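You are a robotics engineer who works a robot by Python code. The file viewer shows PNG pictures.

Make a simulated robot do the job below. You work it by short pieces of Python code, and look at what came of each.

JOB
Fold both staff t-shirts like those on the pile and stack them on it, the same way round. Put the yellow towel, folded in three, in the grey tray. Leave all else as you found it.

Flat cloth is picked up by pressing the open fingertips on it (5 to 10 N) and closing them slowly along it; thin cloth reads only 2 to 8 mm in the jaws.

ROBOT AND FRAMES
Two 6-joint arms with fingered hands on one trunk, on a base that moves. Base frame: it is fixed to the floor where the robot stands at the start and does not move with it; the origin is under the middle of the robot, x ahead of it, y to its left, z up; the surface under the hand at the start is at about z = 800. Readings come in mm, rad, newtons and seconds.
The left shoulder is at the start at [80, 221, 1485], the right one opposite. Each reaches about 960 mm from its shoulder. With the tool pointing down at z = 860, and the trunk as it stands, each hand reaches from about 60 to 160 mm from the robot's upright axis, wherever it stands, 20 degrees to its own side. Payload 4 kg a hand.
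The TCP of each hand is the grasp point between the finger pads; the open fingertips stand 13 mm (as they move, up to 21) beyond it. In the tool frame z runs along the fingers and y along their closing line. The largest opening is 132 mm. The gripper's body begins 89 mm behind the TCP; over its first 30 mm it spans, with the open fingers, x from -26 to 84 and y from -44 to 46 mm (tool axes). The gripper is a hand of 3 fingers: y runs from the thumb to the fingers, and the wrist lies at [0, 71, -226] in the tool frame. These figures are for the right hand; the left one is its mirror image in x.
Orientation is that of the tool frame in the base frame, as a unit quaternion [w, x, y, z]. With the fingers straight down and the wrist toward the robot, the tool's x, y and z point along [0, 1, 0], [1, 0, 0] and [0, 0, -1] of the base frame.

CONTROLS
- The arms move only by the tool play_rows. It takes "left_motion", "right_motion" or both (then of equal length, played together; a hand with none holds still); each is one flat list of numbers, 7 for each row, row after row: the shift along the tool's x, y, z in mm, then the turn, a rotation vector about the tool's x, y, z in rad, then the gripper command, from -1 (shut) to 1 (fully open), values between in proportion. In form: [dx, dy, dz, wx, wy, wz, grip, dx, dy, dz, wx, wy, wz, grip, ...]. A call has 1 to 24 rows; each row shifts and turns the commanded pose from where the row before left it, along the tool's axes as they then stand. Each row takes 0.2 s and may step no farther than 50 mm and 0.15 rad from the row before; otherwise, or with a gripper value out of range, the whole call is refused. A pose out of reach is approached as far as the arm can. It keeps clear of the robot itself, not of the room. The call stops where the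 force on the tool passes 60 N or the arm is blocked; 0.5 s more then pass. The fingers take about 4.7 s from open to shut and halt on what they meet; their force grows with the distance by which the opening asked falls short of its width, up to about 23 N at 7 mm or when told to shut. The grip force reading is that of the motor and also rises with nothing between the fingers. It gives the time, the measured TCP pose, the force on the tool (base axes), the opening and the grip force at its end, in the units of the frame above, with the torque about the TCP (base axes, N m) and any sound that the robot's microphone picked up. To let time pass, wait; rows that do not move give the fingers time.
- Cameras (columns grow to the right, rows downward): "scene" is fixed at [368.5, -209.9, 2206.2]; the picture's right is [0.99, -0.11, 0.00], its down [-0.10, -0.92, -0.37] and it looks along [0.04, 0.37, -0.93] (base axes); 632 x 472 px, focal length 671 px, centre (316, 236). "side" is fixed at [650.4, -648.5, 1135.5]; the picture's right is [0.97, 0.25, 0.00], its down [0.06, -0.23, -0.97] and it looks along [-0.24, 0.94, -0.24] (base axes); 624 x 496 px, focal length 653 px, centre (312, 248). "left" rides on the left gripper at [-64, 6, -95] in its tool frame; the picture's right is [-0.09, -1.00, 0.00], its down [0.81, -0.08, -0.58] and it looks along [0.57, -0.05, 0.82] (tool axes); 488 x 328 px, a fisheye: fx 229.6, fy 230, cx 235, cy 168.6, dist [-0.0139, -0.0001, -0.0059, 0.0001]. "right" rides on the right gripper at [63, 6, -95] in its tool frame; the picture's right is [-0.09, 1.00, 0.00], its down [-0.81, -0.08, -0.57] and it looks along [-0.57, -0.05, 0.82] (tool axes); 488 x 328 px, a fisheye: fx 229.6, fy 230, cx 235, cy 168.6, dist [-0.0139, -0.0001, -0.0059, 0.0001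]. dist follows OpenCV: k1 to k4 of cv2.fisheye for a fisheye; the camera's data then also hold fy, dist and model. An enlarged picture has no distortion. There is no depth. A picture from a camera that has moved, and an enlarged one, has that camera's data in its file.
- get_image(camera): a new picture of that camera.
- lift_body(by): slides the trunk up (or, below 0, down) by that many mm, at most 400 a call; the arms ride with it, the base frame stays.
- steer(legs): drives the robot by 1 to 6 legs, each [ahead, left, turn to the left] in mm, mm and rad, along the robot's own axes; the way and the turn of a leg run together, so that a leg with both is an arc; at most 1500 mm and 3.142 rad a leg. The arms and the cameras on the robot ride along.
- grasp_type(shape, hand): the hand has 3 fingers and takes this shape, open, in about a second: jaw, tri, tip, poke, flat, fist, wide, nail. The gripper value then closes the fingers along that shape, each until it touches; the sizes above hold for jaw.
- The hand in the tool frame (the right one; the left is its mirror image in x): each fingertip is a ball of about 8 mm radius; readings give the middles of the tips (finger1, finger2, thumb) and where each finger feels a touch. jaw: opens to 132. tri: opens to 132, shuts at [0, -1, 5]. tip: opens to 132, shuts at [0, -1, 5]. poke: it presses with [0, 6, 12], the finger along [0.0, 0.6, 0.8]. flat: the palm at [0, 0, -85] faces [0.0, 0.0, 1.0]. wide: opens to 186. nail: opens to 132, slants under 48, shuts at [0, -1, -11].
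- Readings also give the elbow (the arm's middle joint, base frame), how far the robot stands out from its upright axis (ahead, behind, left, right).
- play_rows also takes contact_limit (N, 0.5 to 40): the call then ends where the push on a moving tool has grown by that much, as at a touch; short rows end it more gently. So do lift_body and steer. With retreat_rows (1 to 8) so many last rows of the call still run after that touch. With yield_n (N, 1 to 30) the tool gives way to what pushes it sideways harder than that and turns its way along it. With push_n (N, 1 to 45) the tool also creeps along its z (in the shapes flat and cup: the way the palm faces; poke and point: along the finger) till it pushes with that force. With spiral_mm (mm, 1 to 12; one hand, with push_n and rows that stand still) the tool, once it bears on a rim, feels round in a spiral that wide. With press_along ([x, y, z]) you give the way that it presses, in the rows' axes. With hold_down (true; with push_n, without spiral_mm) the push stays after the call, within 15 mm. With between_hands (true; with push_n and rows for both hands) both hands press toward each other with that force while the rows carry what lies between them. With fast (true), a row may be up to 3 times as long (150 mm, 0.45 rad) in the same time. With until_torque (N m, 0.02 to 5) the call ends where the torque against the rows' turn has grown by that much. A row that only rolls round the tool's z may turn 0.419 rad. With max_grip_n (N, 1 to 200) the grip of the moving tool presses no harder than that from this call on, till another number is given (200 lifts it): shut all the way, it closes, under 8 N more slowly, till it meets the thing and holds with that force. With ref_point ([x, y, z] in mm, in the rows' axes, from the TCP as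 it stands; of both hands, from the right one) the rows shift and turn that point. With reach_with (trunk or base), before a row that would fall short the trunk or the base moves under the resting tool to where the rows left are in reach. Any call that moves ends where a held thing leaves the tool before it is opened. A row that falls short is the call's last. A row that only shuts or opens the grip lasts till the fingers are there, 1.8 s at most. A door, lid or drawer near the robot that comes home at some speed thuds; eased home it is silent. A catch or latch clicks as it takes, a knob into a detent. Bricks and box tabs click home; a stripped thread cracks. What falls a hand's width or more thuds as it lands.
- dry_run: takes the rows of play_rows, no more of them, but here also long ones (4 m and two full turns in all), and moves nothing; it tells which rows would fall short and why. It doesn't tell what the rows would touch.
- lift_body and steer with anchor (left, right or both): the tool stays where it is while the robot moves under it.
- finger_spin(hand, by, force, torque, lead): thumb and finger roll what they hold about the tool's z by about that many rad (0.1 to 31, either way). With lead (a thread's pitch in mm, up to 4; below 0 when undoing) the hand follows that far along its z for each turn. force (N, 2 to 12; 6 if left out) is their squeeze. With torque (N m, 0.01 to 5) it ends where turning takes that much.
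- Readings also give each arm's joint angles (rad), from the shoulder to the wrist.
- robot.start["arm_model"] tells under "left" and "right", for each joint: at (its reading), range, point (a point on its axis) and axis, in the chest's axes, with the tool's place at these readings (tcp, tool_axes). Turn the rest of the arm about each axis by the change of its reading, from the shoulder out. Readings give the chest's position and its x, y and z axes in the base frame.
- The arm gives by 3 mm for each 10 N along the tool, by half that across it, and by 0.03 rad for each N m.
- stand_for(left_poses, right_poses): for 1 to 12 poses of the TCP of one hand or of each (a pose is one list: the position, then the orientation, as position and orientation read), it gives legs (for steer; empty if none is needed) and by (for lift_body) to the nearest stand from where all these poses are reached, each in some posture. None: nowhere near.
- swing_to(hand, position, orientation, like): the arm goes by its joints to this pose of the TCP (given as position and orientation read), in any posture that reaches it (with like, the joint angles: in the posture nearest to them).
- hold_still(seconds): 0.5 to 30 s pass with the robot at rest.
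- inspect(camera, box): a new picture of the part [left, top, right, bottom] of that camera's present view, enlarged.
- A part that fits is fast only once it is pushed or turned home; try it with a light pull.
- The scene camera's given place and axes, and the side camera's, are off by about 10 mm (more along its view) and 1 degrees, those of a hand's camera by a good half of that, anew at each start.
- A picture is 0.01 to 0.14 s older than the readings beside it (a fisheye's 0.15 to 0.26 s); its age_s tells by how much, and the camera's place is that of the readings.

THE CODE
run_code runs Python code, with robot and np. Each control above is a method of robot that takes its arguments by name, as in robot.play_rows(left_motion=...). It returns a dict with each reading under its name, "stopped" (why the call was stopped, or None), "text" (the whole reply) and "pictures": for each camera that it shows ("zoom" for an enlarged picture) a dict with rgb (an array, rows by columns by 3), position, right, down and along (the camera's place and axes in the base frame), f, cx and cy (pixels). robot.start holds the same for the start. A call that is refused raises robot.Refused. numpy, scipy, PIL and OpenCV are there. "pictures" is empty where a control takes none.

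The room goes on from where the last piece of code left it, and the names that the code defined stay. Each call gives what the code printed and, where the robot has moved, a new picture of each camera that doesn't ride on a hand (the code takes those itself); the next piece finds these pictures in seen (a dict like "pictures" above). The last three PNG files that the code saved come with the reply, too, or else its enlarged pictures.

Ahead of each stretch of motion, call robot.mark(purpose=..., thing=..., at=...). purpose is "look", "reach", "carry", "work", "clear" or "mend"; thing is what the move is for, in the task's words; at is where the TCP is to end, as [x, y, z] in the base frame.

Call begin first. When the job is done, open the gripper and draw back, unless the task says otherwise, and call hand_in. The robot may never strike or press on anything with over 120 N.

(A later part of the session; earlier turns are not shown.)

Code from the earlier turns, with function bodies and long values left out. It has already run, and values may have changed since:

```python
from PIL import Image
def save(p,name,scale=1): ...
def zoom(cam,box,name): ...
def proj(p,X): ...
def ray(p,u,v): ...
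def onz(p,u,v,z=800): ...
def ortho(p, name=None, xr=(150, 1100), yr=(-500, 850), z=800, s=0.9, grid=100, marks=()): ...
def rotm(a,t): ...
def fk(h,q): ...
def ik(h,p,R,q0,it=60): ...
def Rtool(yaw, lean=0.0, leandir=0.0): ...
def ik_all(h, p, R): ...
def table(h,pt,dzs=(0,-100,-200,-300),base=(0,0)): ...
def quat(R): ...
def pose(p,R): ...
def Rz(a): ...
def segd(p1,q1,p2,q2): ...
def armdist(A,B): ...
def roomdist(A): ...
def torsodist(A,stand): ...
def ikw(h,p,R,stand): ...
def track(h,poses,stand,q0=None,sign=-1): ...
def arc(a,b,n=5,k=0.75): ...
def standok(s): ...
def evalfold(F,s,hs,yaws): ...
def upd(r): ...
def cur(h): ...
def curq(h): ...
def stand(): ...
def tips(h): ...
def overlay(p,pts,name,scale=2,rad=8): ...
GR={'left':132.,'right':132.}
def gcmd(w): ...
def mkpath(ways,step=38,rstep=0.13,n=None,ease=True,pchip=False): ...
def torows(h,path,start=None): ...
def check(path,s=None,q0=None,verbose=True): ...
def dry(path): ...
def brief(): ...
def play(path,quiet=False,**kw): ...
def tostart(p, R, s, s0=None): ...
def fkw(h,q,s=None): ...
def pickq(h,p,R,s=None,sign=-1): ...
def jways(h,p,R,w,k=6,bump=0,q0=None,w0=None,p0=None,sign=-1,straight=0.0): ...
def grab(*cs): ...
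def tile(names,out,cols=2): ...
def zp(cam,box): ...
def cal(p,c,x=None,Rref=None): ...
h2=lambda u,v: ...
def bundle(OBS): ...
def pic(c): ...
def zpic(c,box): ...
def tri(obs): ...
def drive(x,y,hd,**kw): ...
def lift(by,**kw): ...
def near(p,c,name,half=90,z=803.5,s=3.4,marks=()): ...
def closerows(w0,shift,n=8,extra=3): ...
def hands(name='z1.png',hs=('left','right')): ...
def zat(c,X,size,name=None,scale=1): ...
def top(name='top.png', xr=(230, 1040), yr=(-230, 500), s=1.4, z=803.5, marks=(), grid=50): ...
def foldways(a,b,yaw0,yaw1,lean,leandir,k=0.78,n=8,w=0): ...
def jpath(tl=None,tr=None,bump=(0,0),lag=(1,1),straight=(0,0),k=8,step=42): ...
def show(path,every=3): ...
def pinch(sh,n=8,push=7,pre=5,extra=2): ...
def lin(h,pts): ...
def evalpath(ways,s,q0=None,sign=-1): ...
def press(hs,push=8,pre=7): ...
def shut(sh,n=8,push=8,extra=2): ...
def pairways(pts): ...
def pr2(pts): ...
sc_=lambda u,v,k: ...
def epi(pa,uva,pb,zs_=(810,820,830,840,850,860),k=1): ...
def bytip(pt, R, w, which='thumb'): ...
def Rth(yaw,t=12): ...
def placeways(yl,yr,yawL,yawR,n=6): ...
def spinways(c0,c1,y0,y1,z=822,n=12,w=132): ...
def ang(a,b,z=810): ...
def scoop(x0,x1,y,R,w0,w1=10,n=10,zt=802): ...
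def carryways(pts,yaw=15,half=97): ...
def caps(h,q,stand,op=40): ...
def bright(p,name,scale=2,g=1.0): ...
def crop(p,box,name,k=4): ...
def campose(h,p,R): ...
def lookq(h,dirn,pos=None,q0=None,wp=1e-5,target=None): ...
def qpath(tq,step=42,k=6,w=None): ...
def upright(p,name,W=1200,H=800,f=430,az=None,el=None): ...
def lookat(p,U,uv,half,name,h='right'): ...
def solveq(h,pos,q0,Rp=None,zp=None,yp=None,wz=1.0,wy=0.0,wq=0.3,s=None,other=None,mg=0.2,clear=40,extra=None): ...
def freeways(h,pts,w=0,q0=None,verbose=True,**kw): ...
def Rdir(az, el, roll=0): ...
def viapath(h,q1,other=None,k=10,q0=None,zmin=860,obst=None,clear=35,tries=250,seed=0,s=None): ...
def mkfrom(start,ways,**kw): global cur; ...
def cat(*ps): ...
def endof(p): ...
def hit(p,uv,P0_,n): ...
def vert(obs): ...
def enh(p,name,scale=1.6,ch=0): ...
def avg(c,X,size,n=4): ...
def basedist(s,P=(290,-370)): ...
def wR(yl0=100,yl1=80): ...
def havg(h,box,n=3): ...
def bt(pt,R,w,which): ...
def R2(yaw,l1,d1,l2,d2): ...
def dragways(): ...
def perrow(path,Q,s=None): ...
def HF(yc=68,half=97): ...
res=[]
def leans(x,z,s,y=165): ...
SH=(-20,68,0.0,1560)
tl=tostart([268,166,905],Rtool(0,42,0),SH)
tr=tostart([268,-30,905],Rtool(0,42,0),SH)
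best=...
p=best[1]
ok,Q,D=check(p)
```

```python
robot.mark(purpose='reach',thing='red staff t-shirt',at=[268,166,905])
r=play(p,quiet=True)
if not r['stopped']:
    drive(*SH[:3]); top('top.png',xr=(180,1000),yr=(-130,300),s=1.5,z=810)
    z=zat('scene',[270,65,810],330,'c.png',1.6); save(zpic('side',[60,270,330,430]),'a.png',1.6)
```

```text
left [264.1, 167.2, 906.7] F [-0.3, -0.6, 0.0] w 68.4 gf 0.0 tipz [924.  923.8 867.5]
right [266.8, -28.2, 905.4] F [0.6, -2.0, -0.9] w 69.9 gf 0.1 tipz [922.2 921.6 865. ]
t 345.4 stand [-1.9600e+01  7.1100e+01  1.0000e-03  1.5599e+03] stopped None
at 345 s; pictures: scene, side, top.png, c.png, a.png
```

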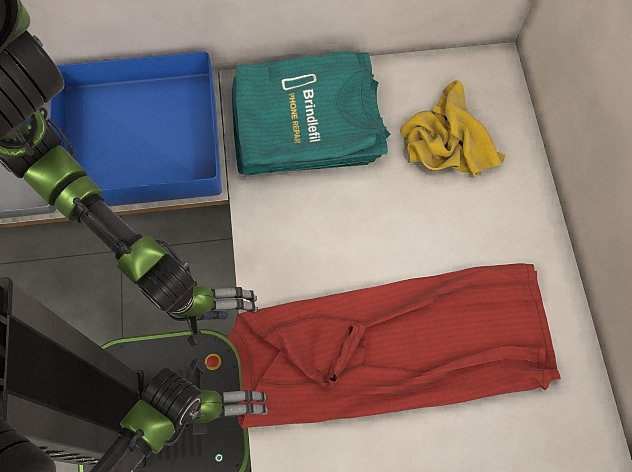

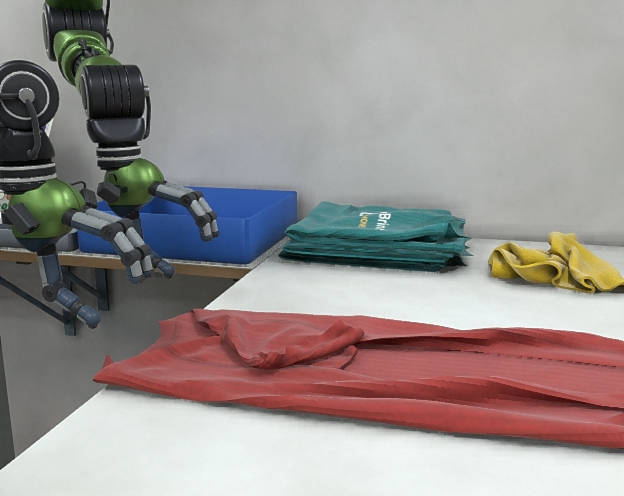

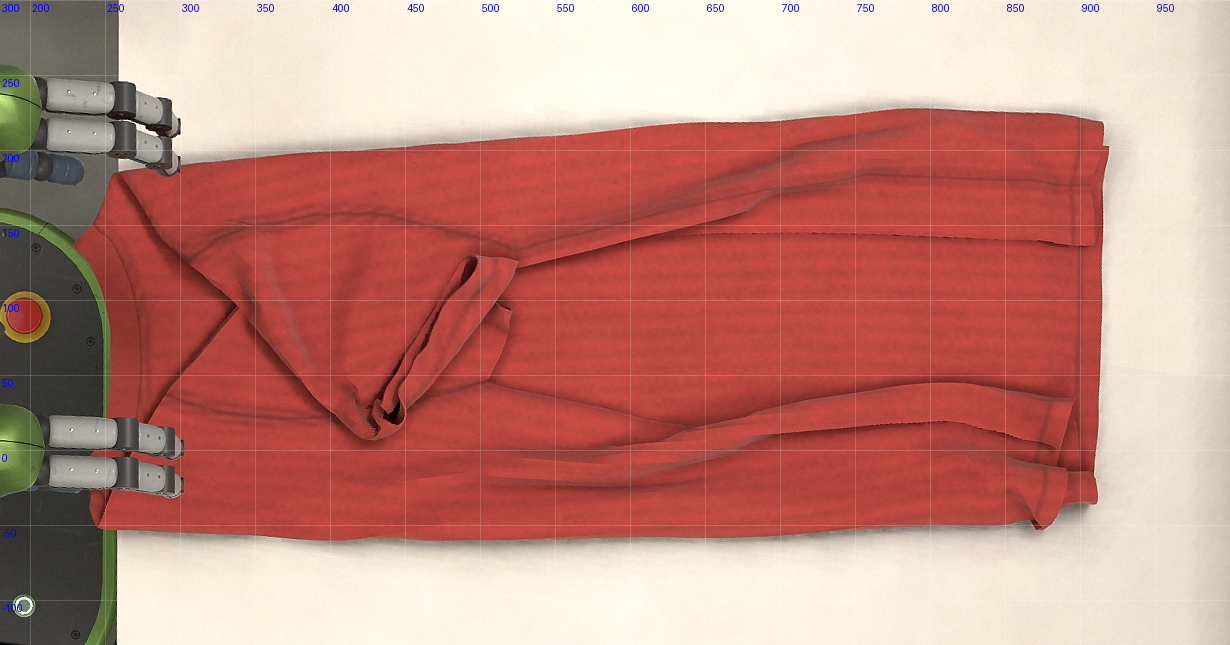

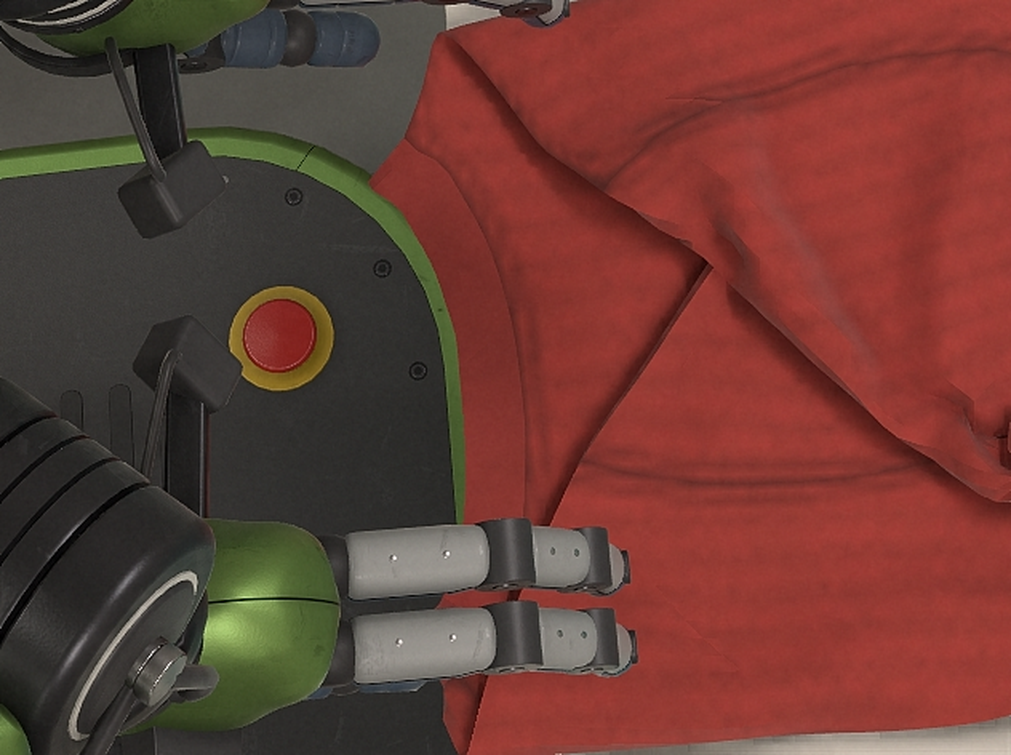

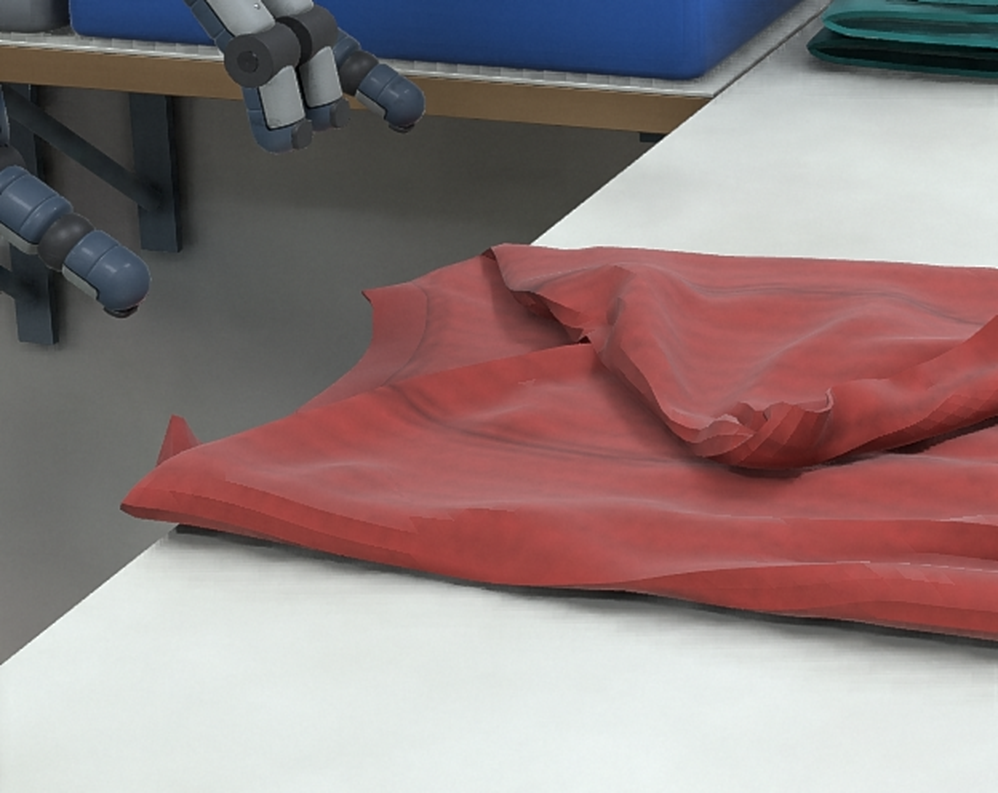

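```python
R42=Rtool(0,42,0); YS={'left':165,'right':-29}
ways={h:[bt([284,y,860],R42,70,'f'),bt([283,y,828],R42,70,'f'),bt([293,y,811],R42,70,'f')] for h,y in YS.items()}
p=mkpath(ways,step=24,pchip=True); ok,Q,D=check(p)
robot.mark(purpose='reach',thing='red staff t-shirt',at=np.round(ways['left'][-1][0]).tolist()); play(p,quiet=True)
pa=[0.0,float(-np.sin(np.radians(42))),float(np.cos(np.radians(42)))]
try:
    upd(robot.play_rows(**{h+'_motion':[0,0,0,0,0,0,gcmd(GR[h])]*6 for h in YS},push_n=4,press_along=pa))
except robot.Refused as e: print('refused',e)
brief(); print({h:np.round(tips(h)).tolist() for h in YS}); save(zpic('side',[20,270,330,470]),'a.png',1.5); hands('h.png')
```

```text
left rows 7 margin 0.60 jump 0.08 bad [] q [-0.9  -0.43  1.51 -0.03 -1.06  0.91]
right rows 7 margin 0.60 jump 0.08 bad [] q [-0.87 -0.44  1.52 -0.03 -1.05  0.89]
clear arm/room/torso [ 24.  44. 144.] at [2 6 4]
left [258.5, 165.4, 788.4] F [-0.1, -0.5, 1.1] w 68.8 gf 0.0 tipz [805.6 805.4 749.3]
right [258.5, -29.7, 787.2] F [-0.1, -2.5, 0.1] w 70.4 gf 0.0 tipz [804.7 805.  746.8]
t 348.9 stand [-1.9500e+01  7.1000e+01  1.0000e-03  1.5599e+03] stopped None
{'left': [[294.0, 154.0, 814.0], [294.0, 177.0, 813.0], [230.0, 166.0, 757.0]], 'right': [[295.0, -18.0, 813.0], [294.0, -42.0, 813.0], [229.0, -30.0, 755.0]]}
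at 349 s; pictures: scene, side, a.png, h.png
```

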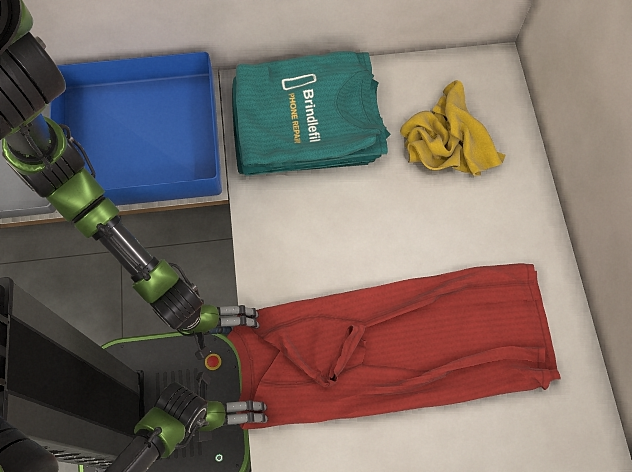

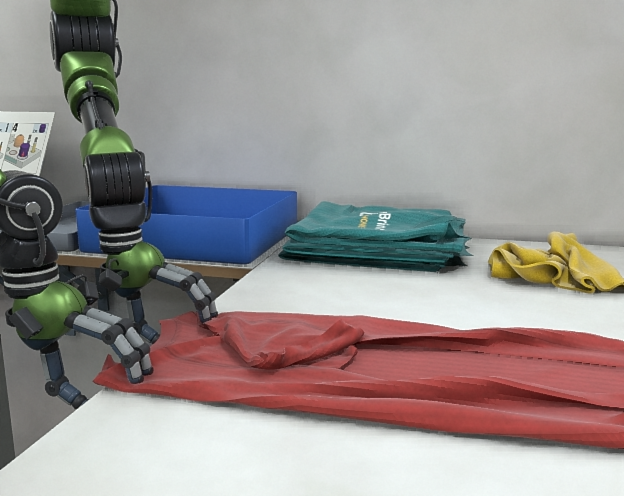

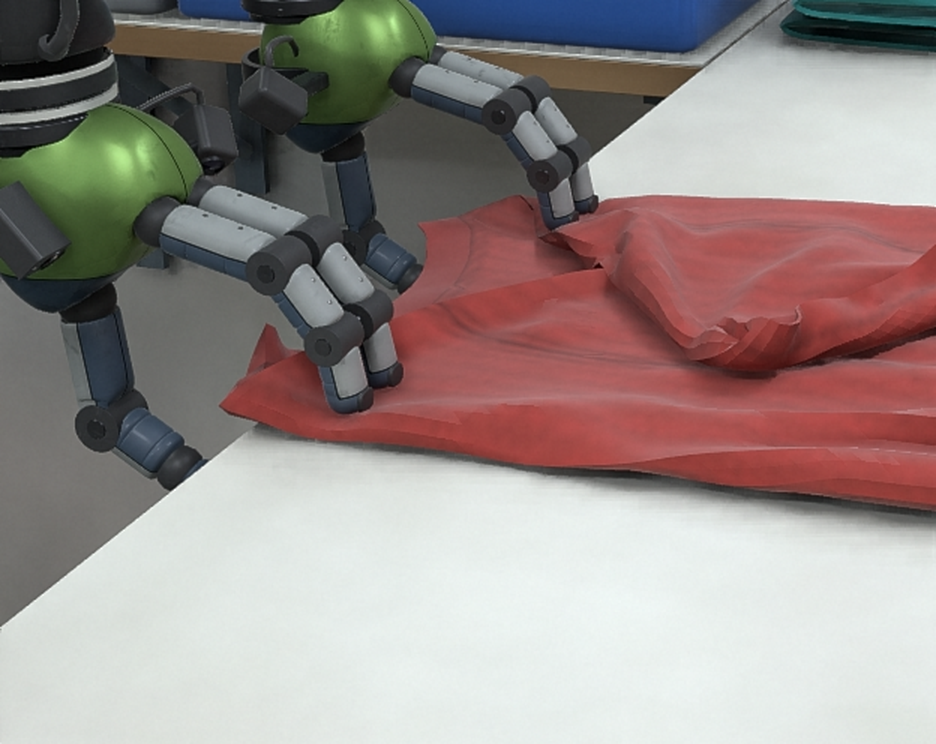

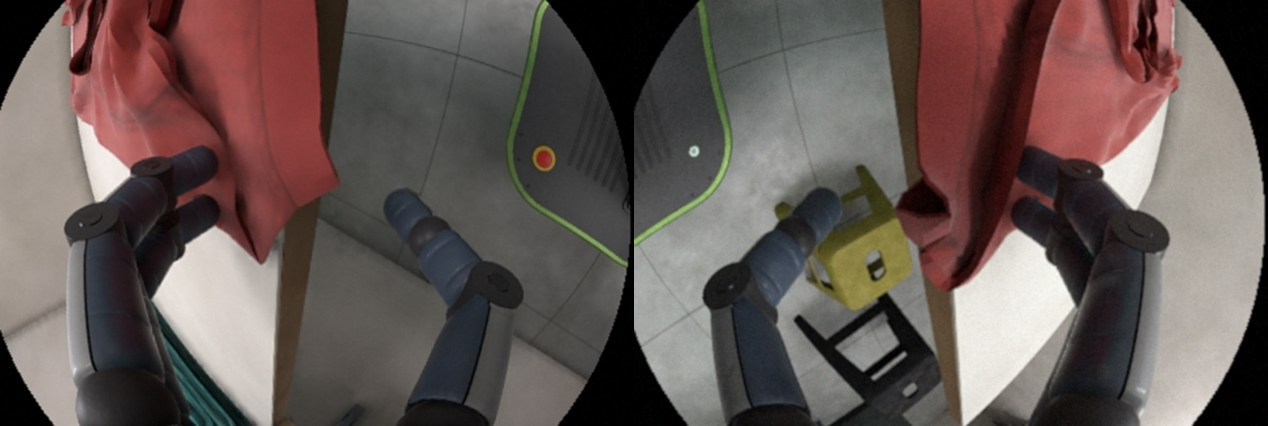

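```python
robot.mark(purpose='reach',thing='red staff t-shirt',at=[243,165,806])
d=R42.T@np.array([-1.,0,0]); rows=[]
for s_ in (0,0,4,7,7,7,5): rows+=[float(v) for v in d*s_]+[0,0,0,gcmd(70)]
upd(robot.play_rows(left_motion=rows,right_motion=rows,push_n=4,press_along=pa)); brief()
ft={h:tips(h)[:2].mean(0) for h in YS}; print(ft)
ways={h:[bt([ft[h][0]+(257-ft[h][0])*t,YS[h],805+1.5*t],R42,70-62*t,'f') for t in np.linspace(0.1,1,10)] for h in YS}
path={h:v+[(v[-1][0],R42,0)]*2 for h,v in ways.items()}
save(zpic('side',[0,270,310,470]),'a.png',1.5)
if max(ft[h][0] for h in YS)<270:
    play(path); print({h:np.round(tips(h)).tolist() for h in YS}); hands('h.png'); save(zpic('side',[0,270,310,470]),'a.png',1.5)
```

```text
left [229.1, 164.5, 785.7] F [1.0, -0.3, 3.6] w 70.9 gf 0.0 tipz [803.  802.7 746.4]
right [229.5, -28.6, 785.2] F [2.7, -1.2, 4.4] w 71.0 gf 0.1 tipz [802.8 803.  744.8]
t 351.1 stand [-1.95e+01  7.10e+01  1.00e-03  1.56e+03] stopped None
{'left': array([265.70251501, 164.82212502, 810.81975578]), 'right': array([265.47912573, -28.8761213 , 810.87486647])}
left [244.7, 164.9, 811.0] F [0.5, -0.4, 3.2] w 8.8 gf 23.7 tipz [806.7 807.2 799.4]
right [245.3, -28.9, 810.6] F [1.7, -1.9, 3.8] w 11.0 gf 23.0 tipz [808.7 806.2 797.4]
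t 354.6 stand [-1.95e+01  7.10e+01  1.00e-03  1.56e+03] stopped None
{'left': [[252.0, 153.0, 815.0], [255.0, 177.0, 815.0], [242.0, 165.0, 807.0]], 'right': [[257.0, -17.0, 817.0], [256.0, -41.0, 814.0], [240.0, -29.0, 805.0]]}
at 355 s; pictures: scene, side, h.png, a.png
```

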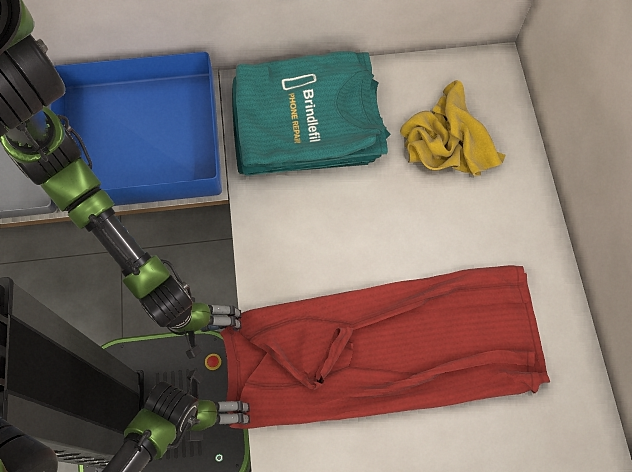

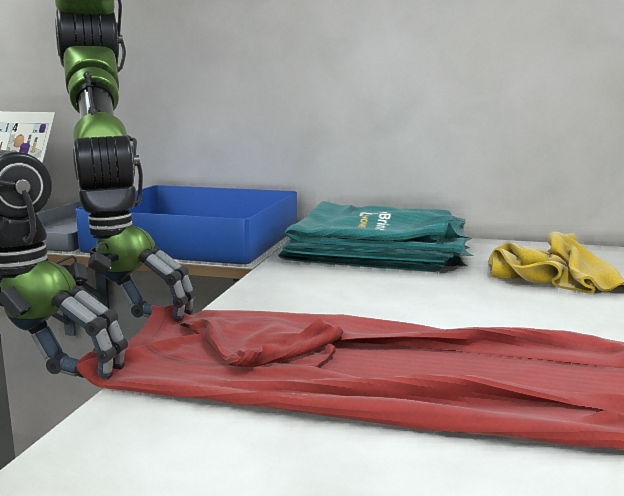

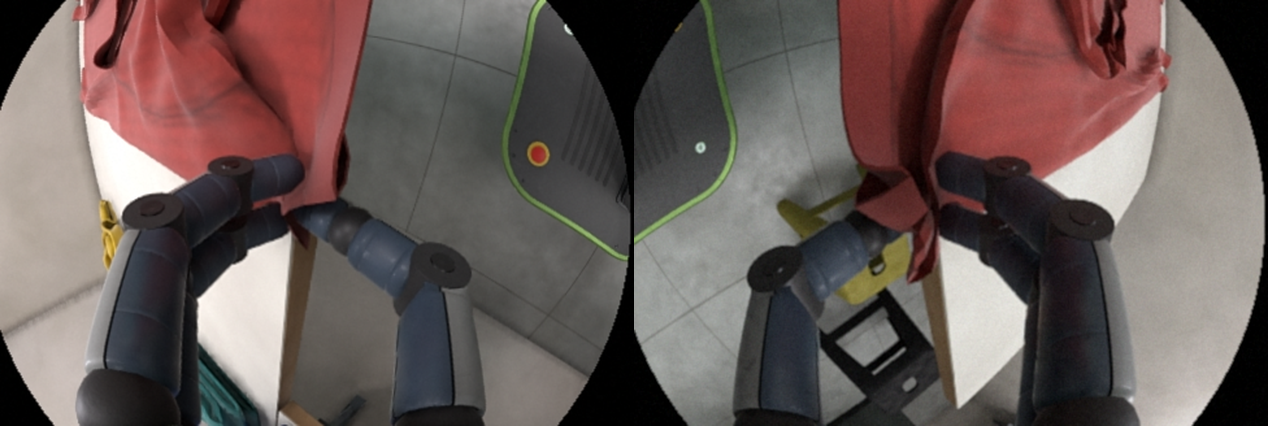

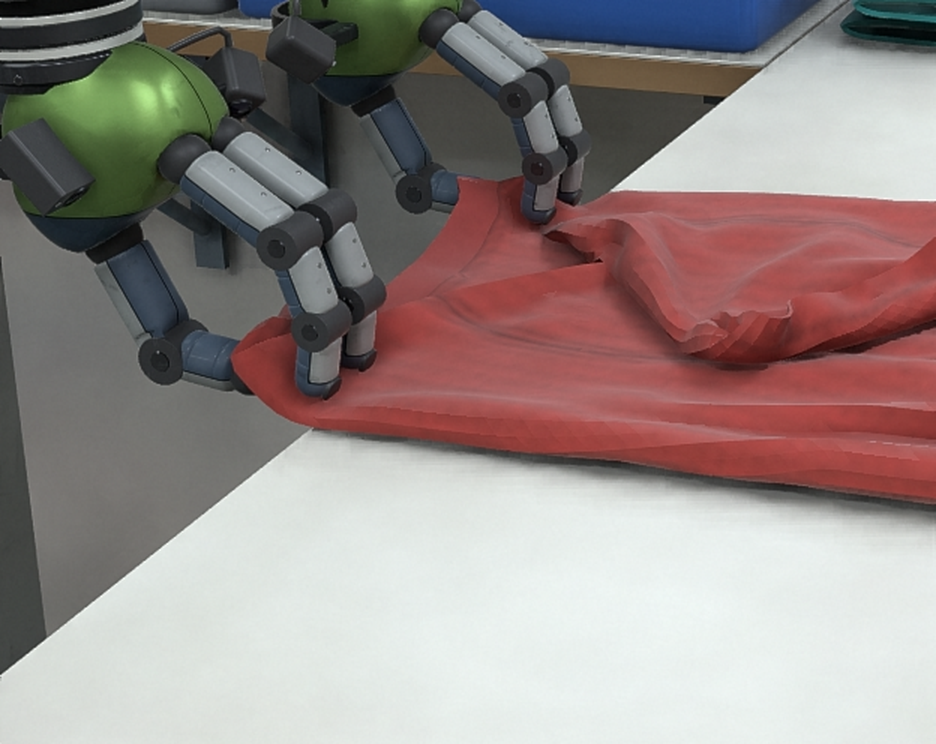

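```python
Z1=havg('left',[150,80,290,220]); Z2=havg('right',[170,90,310,230])
for Z,n in ((Z1,'z1.png'),(Z2,'z2.png')): Image.fromarray(np.clip(Z['rgb']*1.4,0,255).astype(np.uint8)).resize((760,760)).save(n)
tile(['z1.png','z2.png'],'b.png'); z=zat('scene',[265,150,810],130,'c.png',1.4)
```

```text
at 355 s; pictures: b.png, c.png
```

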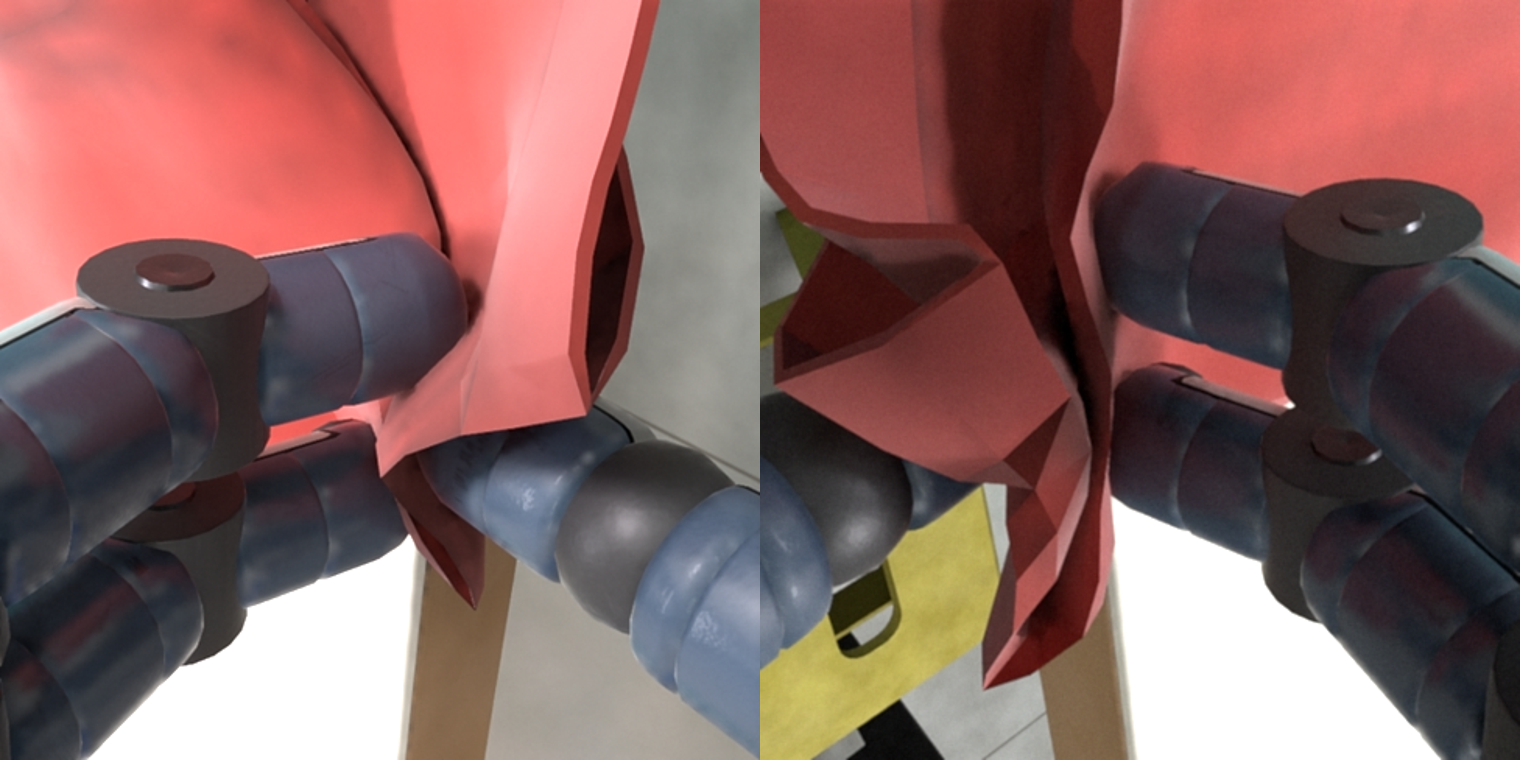

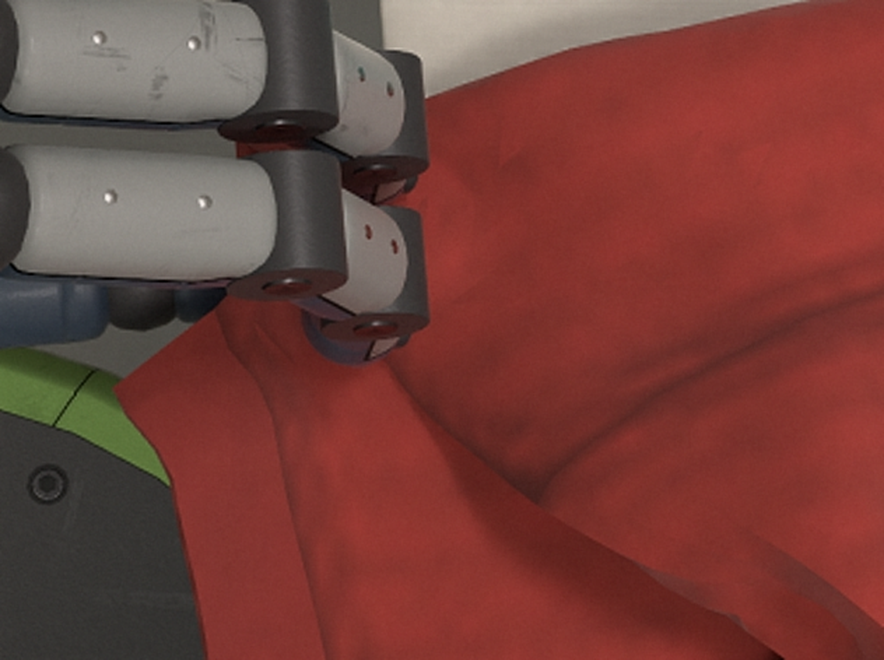

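```python
robot.mark(purpose='reach',thing='red staff t-shirt',at=[266,163,823])
seq=[([242,165,800],14),([242,165,802],20),([244,164.5,802.5],25),([249,164,802.5],27),([255,163.5,802.5],27),([260,163,802.5],24),([261,163,802.5],18),([261,163,802.5],12),([261,163,802.5],9)]
v=[bt(p_,R42,w_,'thumb') for p_,w_ in seq]; path={'left':v+[(v[-1][0],R42,0)]*2}
ok,Q,D=check(path); play(path); print(np.round(tips('left')))
Z1=havg('left',[150,80,290,220]); Image.fromarray(np.clip(Z1['rgb']*1.3,0,255).astype(np.uint8)).resize((760,760)).save('b.png'); top('top.png',xr=(180,1000),yr=(-130,300),s=1.4,z=810)
```

```text
left rows 11 margin 0.67 jump 0.04 bad [] q [-0.86 -0.45  1.62 -0.03 -1.15  0.87]
clear arm/room/torso [ 21.  61. 143.] at [0 0 0]
left [268.1, 163.4, 821.5] F [0.4, -0.9, 0.7] w 10.8 gf 22.9 tipz [817.9 817.  807.1]
right [245.3, -29.0, 810.6] F [1.7, -1.8, 3.5] w 11.0 gf 23.5 tipz [808.7 806.2 797.4]
t 357.4 stand [-1.9500e+01  7.1000e+01  1.0000e-03  1.5599e+03] stopped None
[[278. 152. 826.]
 [277. 175. 825.]
 [263. 163. 815.]]
at 358 s; pictures: scene, side, b.png, top.png
```

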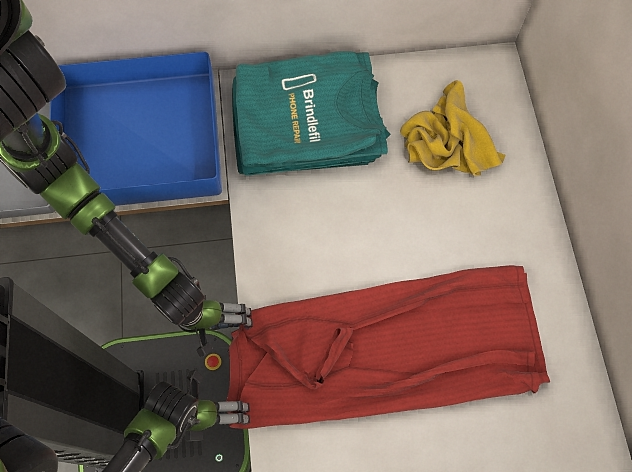

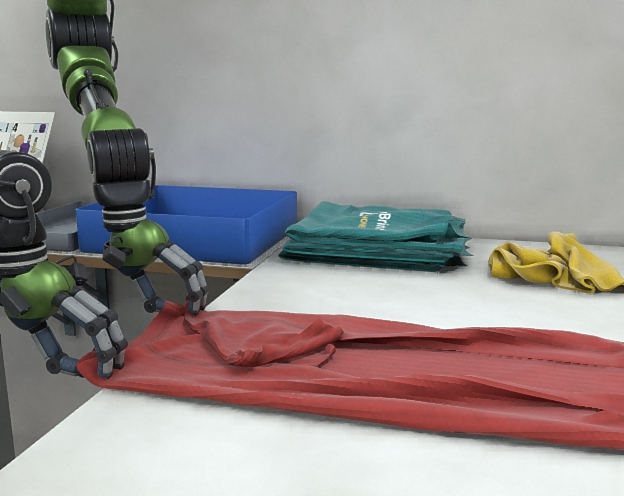

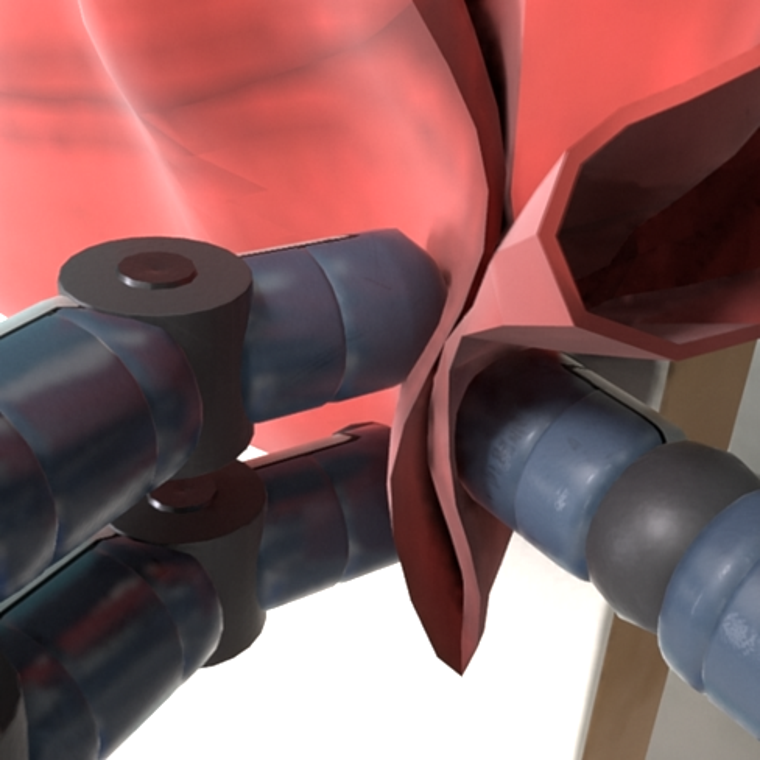

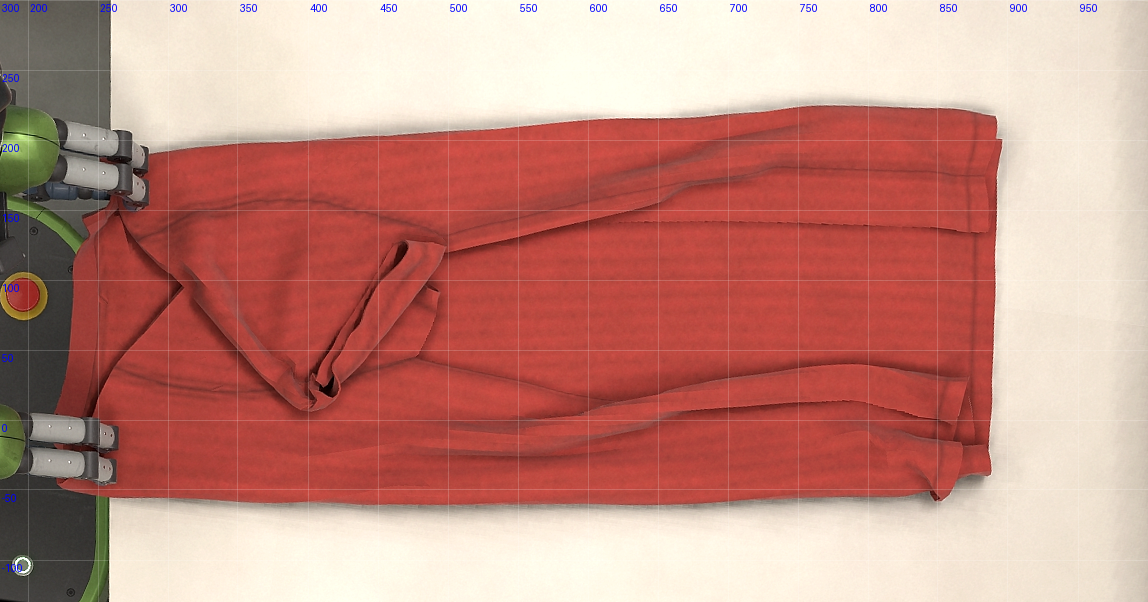

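```python
ways={'right':[([252,-29,875],Rtool(0,43,0),0),([275,-28,980],Rtool(0,48,0),0),([302,-27,1072],Rtool(0,58,0),0)],
      'left':[([268,165,878],Rtool(0,43,0),0),([284,166,975],Rtool(0,48,0),0),([304,167,1062],Rtool(0,58,0),0)]}
p=mkpath(ways,step=30); ok,Q,D=check(p)
if ok:
    robot.mark(purpose='work',thing='red staff t-shirt',at=[304,167,1062]); play(p)
    top('top.png',xr=(180,1000),yr=(-130,300),s=1.4,z=808)
```

```text
left rows 11 margin 0.24 jump 0.09 bad [] q [-0.93 -0.63  2.33 -0.25 -1.51  0.92]
right rows 11 margin 0.20 jump 0.10 bad [] q [-0.94 -0.64  2.36 -0.25 -1.54  0.92]
clear arm/room/torso [ 24.  73. 134.] at [ 8  0 10]
left [305.2, 167.6, 1062.1] F [0.1, -0.8, -0.2] w 8.7 gf 23.0 tipz [1059.7 1058.4 1047.5]
right [302.9, -27.2, 1069.6] F [1.0, -2.8, -1.4] w 10.7 gf 23.0 tipz [1068.1 1067.9 1056.7]
t 360.6 stand [-1.9500e+01  7.1000e+01  1.0000e-03  1.5599e+03] stopped None
at 361 s; pictures: scene, side, top.png
```

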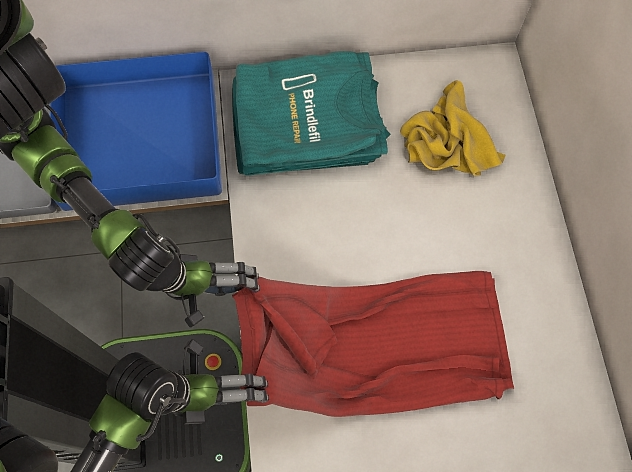

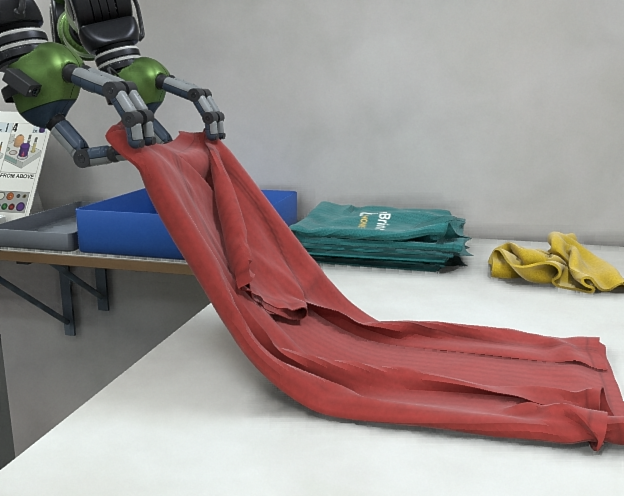

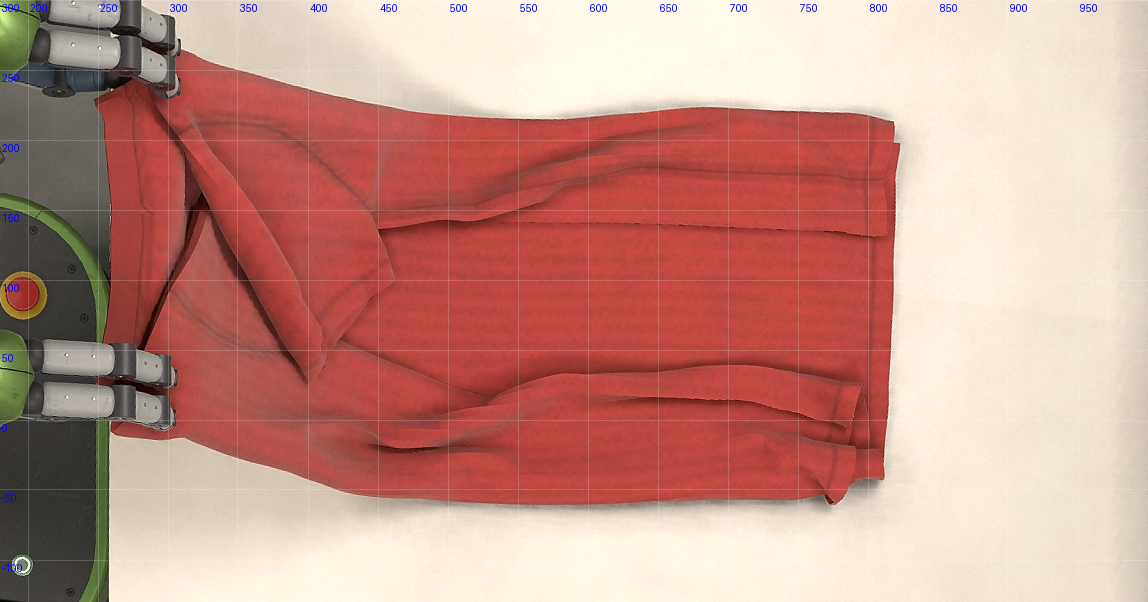

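```python
robot.mark(purpose='work',thing='red staff t-shirt',at=[776,178,838])
drive(232,80,0.0)
pts=[(625,1040,48),(700,975,37),(752,895,27),(776,842,17)]
ways={'right':[([x,-15,z],Rtool(0,l,0),0) for x,z,l in pts],'left':[([x-2,179,z-4],Rtool(0,l,0),0) for x,z,l in pts]}
p=mkpath(ways,step=32); ok,Q,D=check(p)
if ok:
    play(p); top('top.png',xr=(330,1000),yr=(-130,300),s=1.6,z=815); save(zpic('side',[280,290,624,480]),'a.png',1.6); hands('h.png')
```

```text
left [563.4, 175.5, 1060.9] F [0.0, -0.9, 0.2] w 8.7 gf 22.6 tipz [1058.5 1057.2 1046.4]
right [561.0, -18.6, 1068.5] F [1.0, -2.5, -1.6] w 10.7 gf 23.9 tipz [1066.9 1066.8 1055.6]
t 362.5 stand [2.3310e+02 7.6400e+01 2.0000e-03 1.5599e+03] stopped None
left rows 12 margin 0.25 jump 0.22 bad [] q [-0.25  0.37  0.86  0.1  -1.62  0.23]
right rows 12 margin 0.24 jump 0.22 bad [] q [-0.27  0.37  0.86  0.1  -1.63  0.26]
clear arm/room/torso [ 23. 116. 128.] at [ 5 11  3]
left [770.3, 178.4, 838.8] F [0.4, -0.3, 0.1] w 8.6 gf 23.5 tipz [830.1 830.3 828.2]
right [773.6, -14.6, 843.9] F [0.3, 0.2, 0.1] w 10.6 gf 23.2 tipz [835.  834.8 834.4]
t 365.8 stand [2.3320e+02 7.6400e+01 2.0000e-03 1.5599e+03] stopped None
at 366 s; pictures: scene, side, top.png, a.png, h.png
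```

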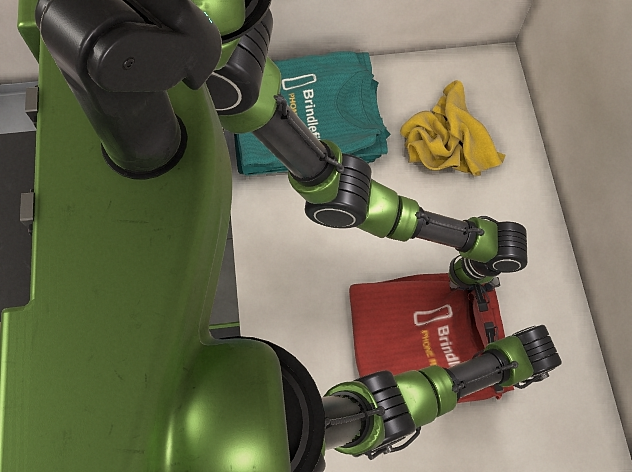

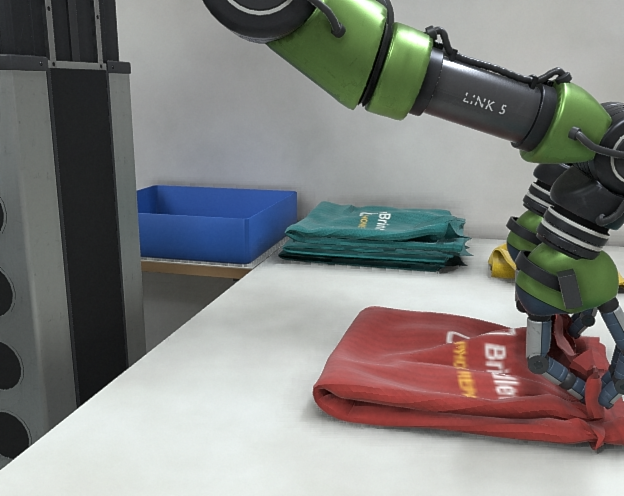

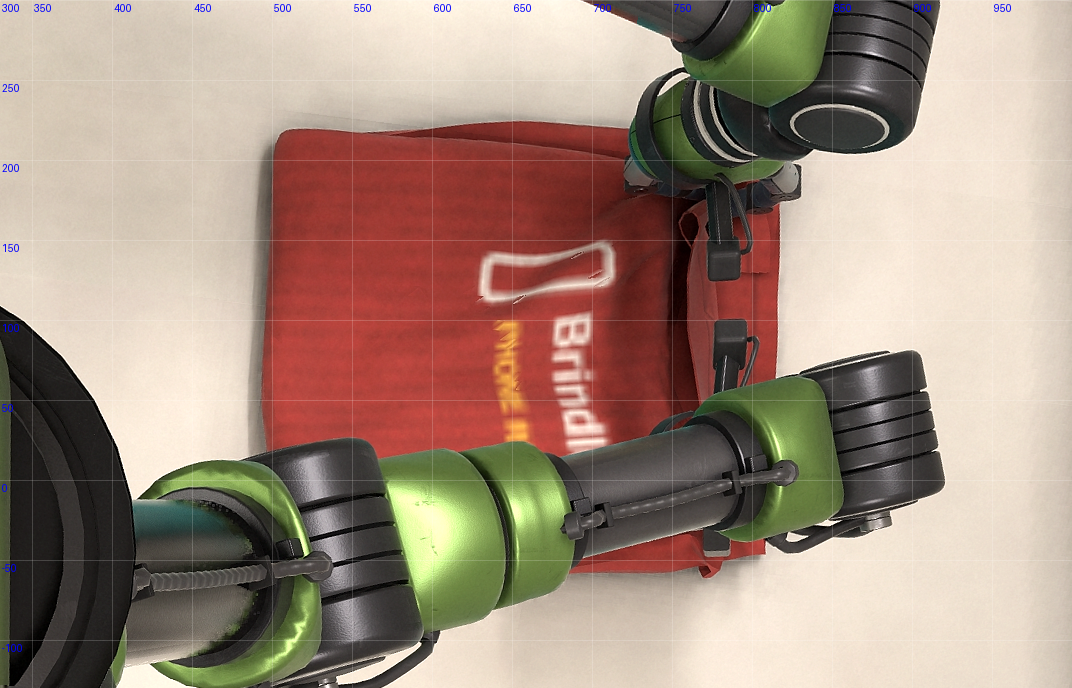

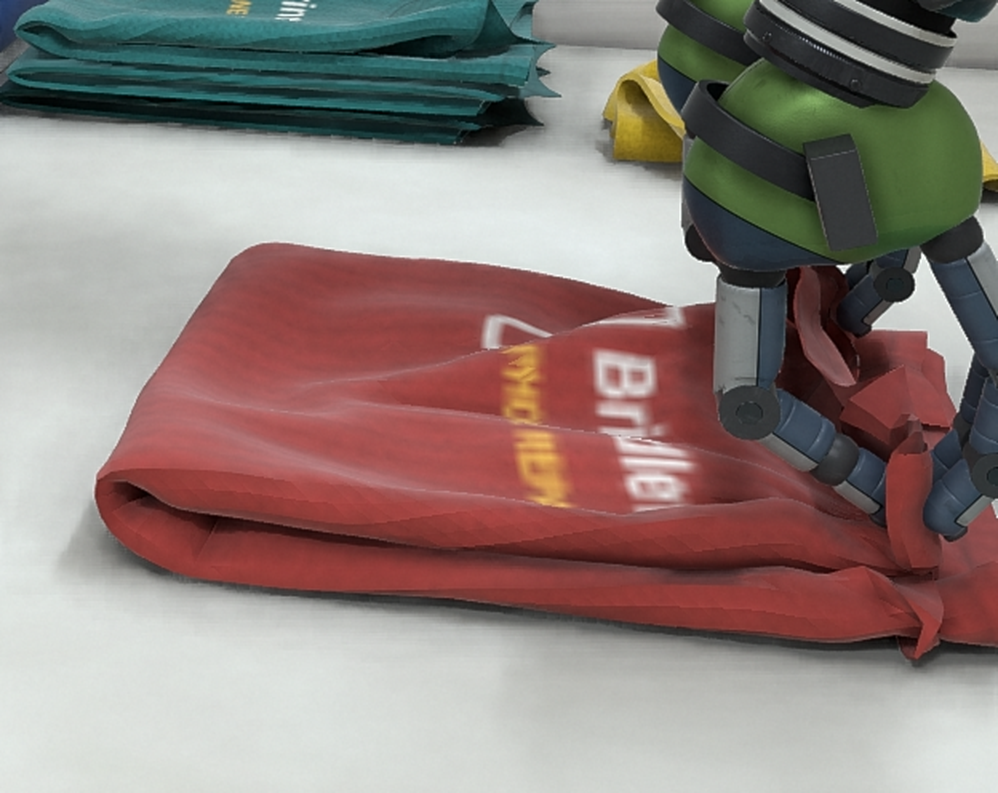

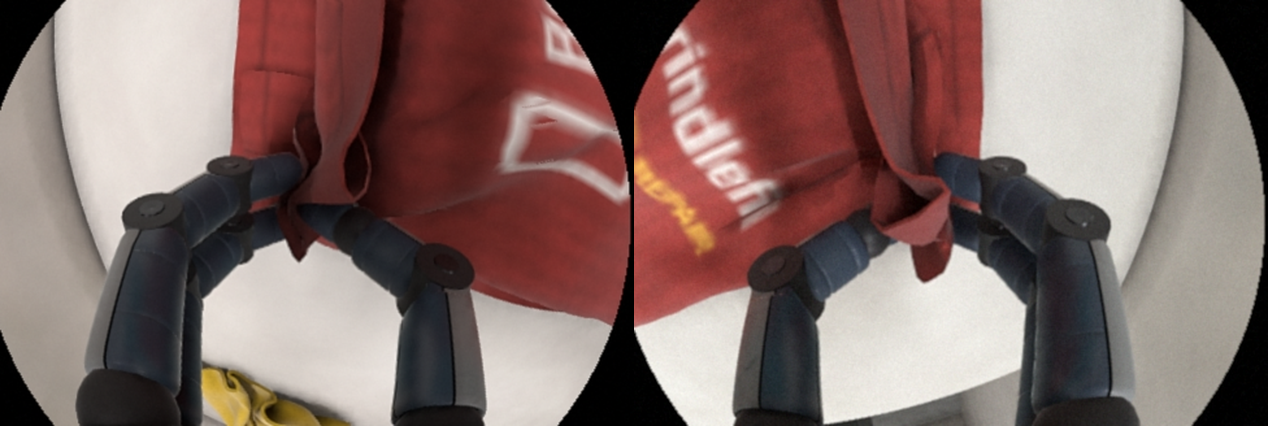

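```python
RS=Rtool(15,32,15); ways={}
for h,y,x0,z0 in (('left',178.5,763,828),('right',-14.6,765,834)):
    ways[h]=[bt([x0+2,y,z0+1],Rtool(0,20,0),24,'thumb'),bt([x0+10,y,z0+2],Rtool(0,25,0),44,'thumb'),bt([x0+24,y,z0+4],Rtool(0,30,0),56,'thumb'),bt([x0+22,y,z0+45],Rtool(0,34,0),62,'thumb'),
             bt([660,y,905],Rtool(6,36,6),70,'thumb'),bt([530,y-3,895],Rtool(12,34,12),76,'thumb'),bt([472,y-4,862],RS,76,'thumb')]
p=mkpath(ways,step=36,pchip=True,ease=False)
pa_={h:v[:3] for h,v in ways.items()}; pb_={h:v[3:] for h,v in ways.items()}
p1=mkpath(pa_,n=7,pchip=True,ease=False); p2=mkfrom(endof(p1),pb_,step=42,pchip=True); ok,Q,D=check(cat(p1,p2))
if ok:
    robot.mark(purpose='clear',thing='red staff t-shirt',at=np.round(pa_['left'][-1][0]).tolist()); play(p1,quiet=True)
    robot.mark(purpose='reach',thing='red staff t-shirt',at=np.round(pb_['left'][-1][0]).tolist()); play(p2)
    top('top.png',xr=(400,1000),yr=(-130,300),s=1.7,z=820); save(zpic('side',[240,270,624,490]),'a.png',1.6); hands('h.png')
```

```text
left rows 18 margin 0.31 jump 0.18 bad [] q [-0.74 -0.49  1.92  0.12 -1.51  0.99]
right rows 18 margin 0.30 jump 0.17 bad [] q [-0.71 -0.51  1.93  0.06 -1.55  0.44]
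clear arm/room/torso [ 22. 122. 128.] at [ 9  0 13]
left [507.4, 181.9, 897.6] F [0.2, -0.7, -0.1] w 76.0 gf 0.0 tipz [908.8 910.1 861.3]
right [508.8, -9.0, 897.7] F [0.5, -1.1, -1.3] w 76.4 gf 0.1 tipz [910.2 910.3 861.4]
t 372.5 stand [2.3320e+02 7.6400e+01 2.0000e-03 1.5599e+03] stopped None
at 372 s; pictures: scene, side, top.png, a.png, h.png
```

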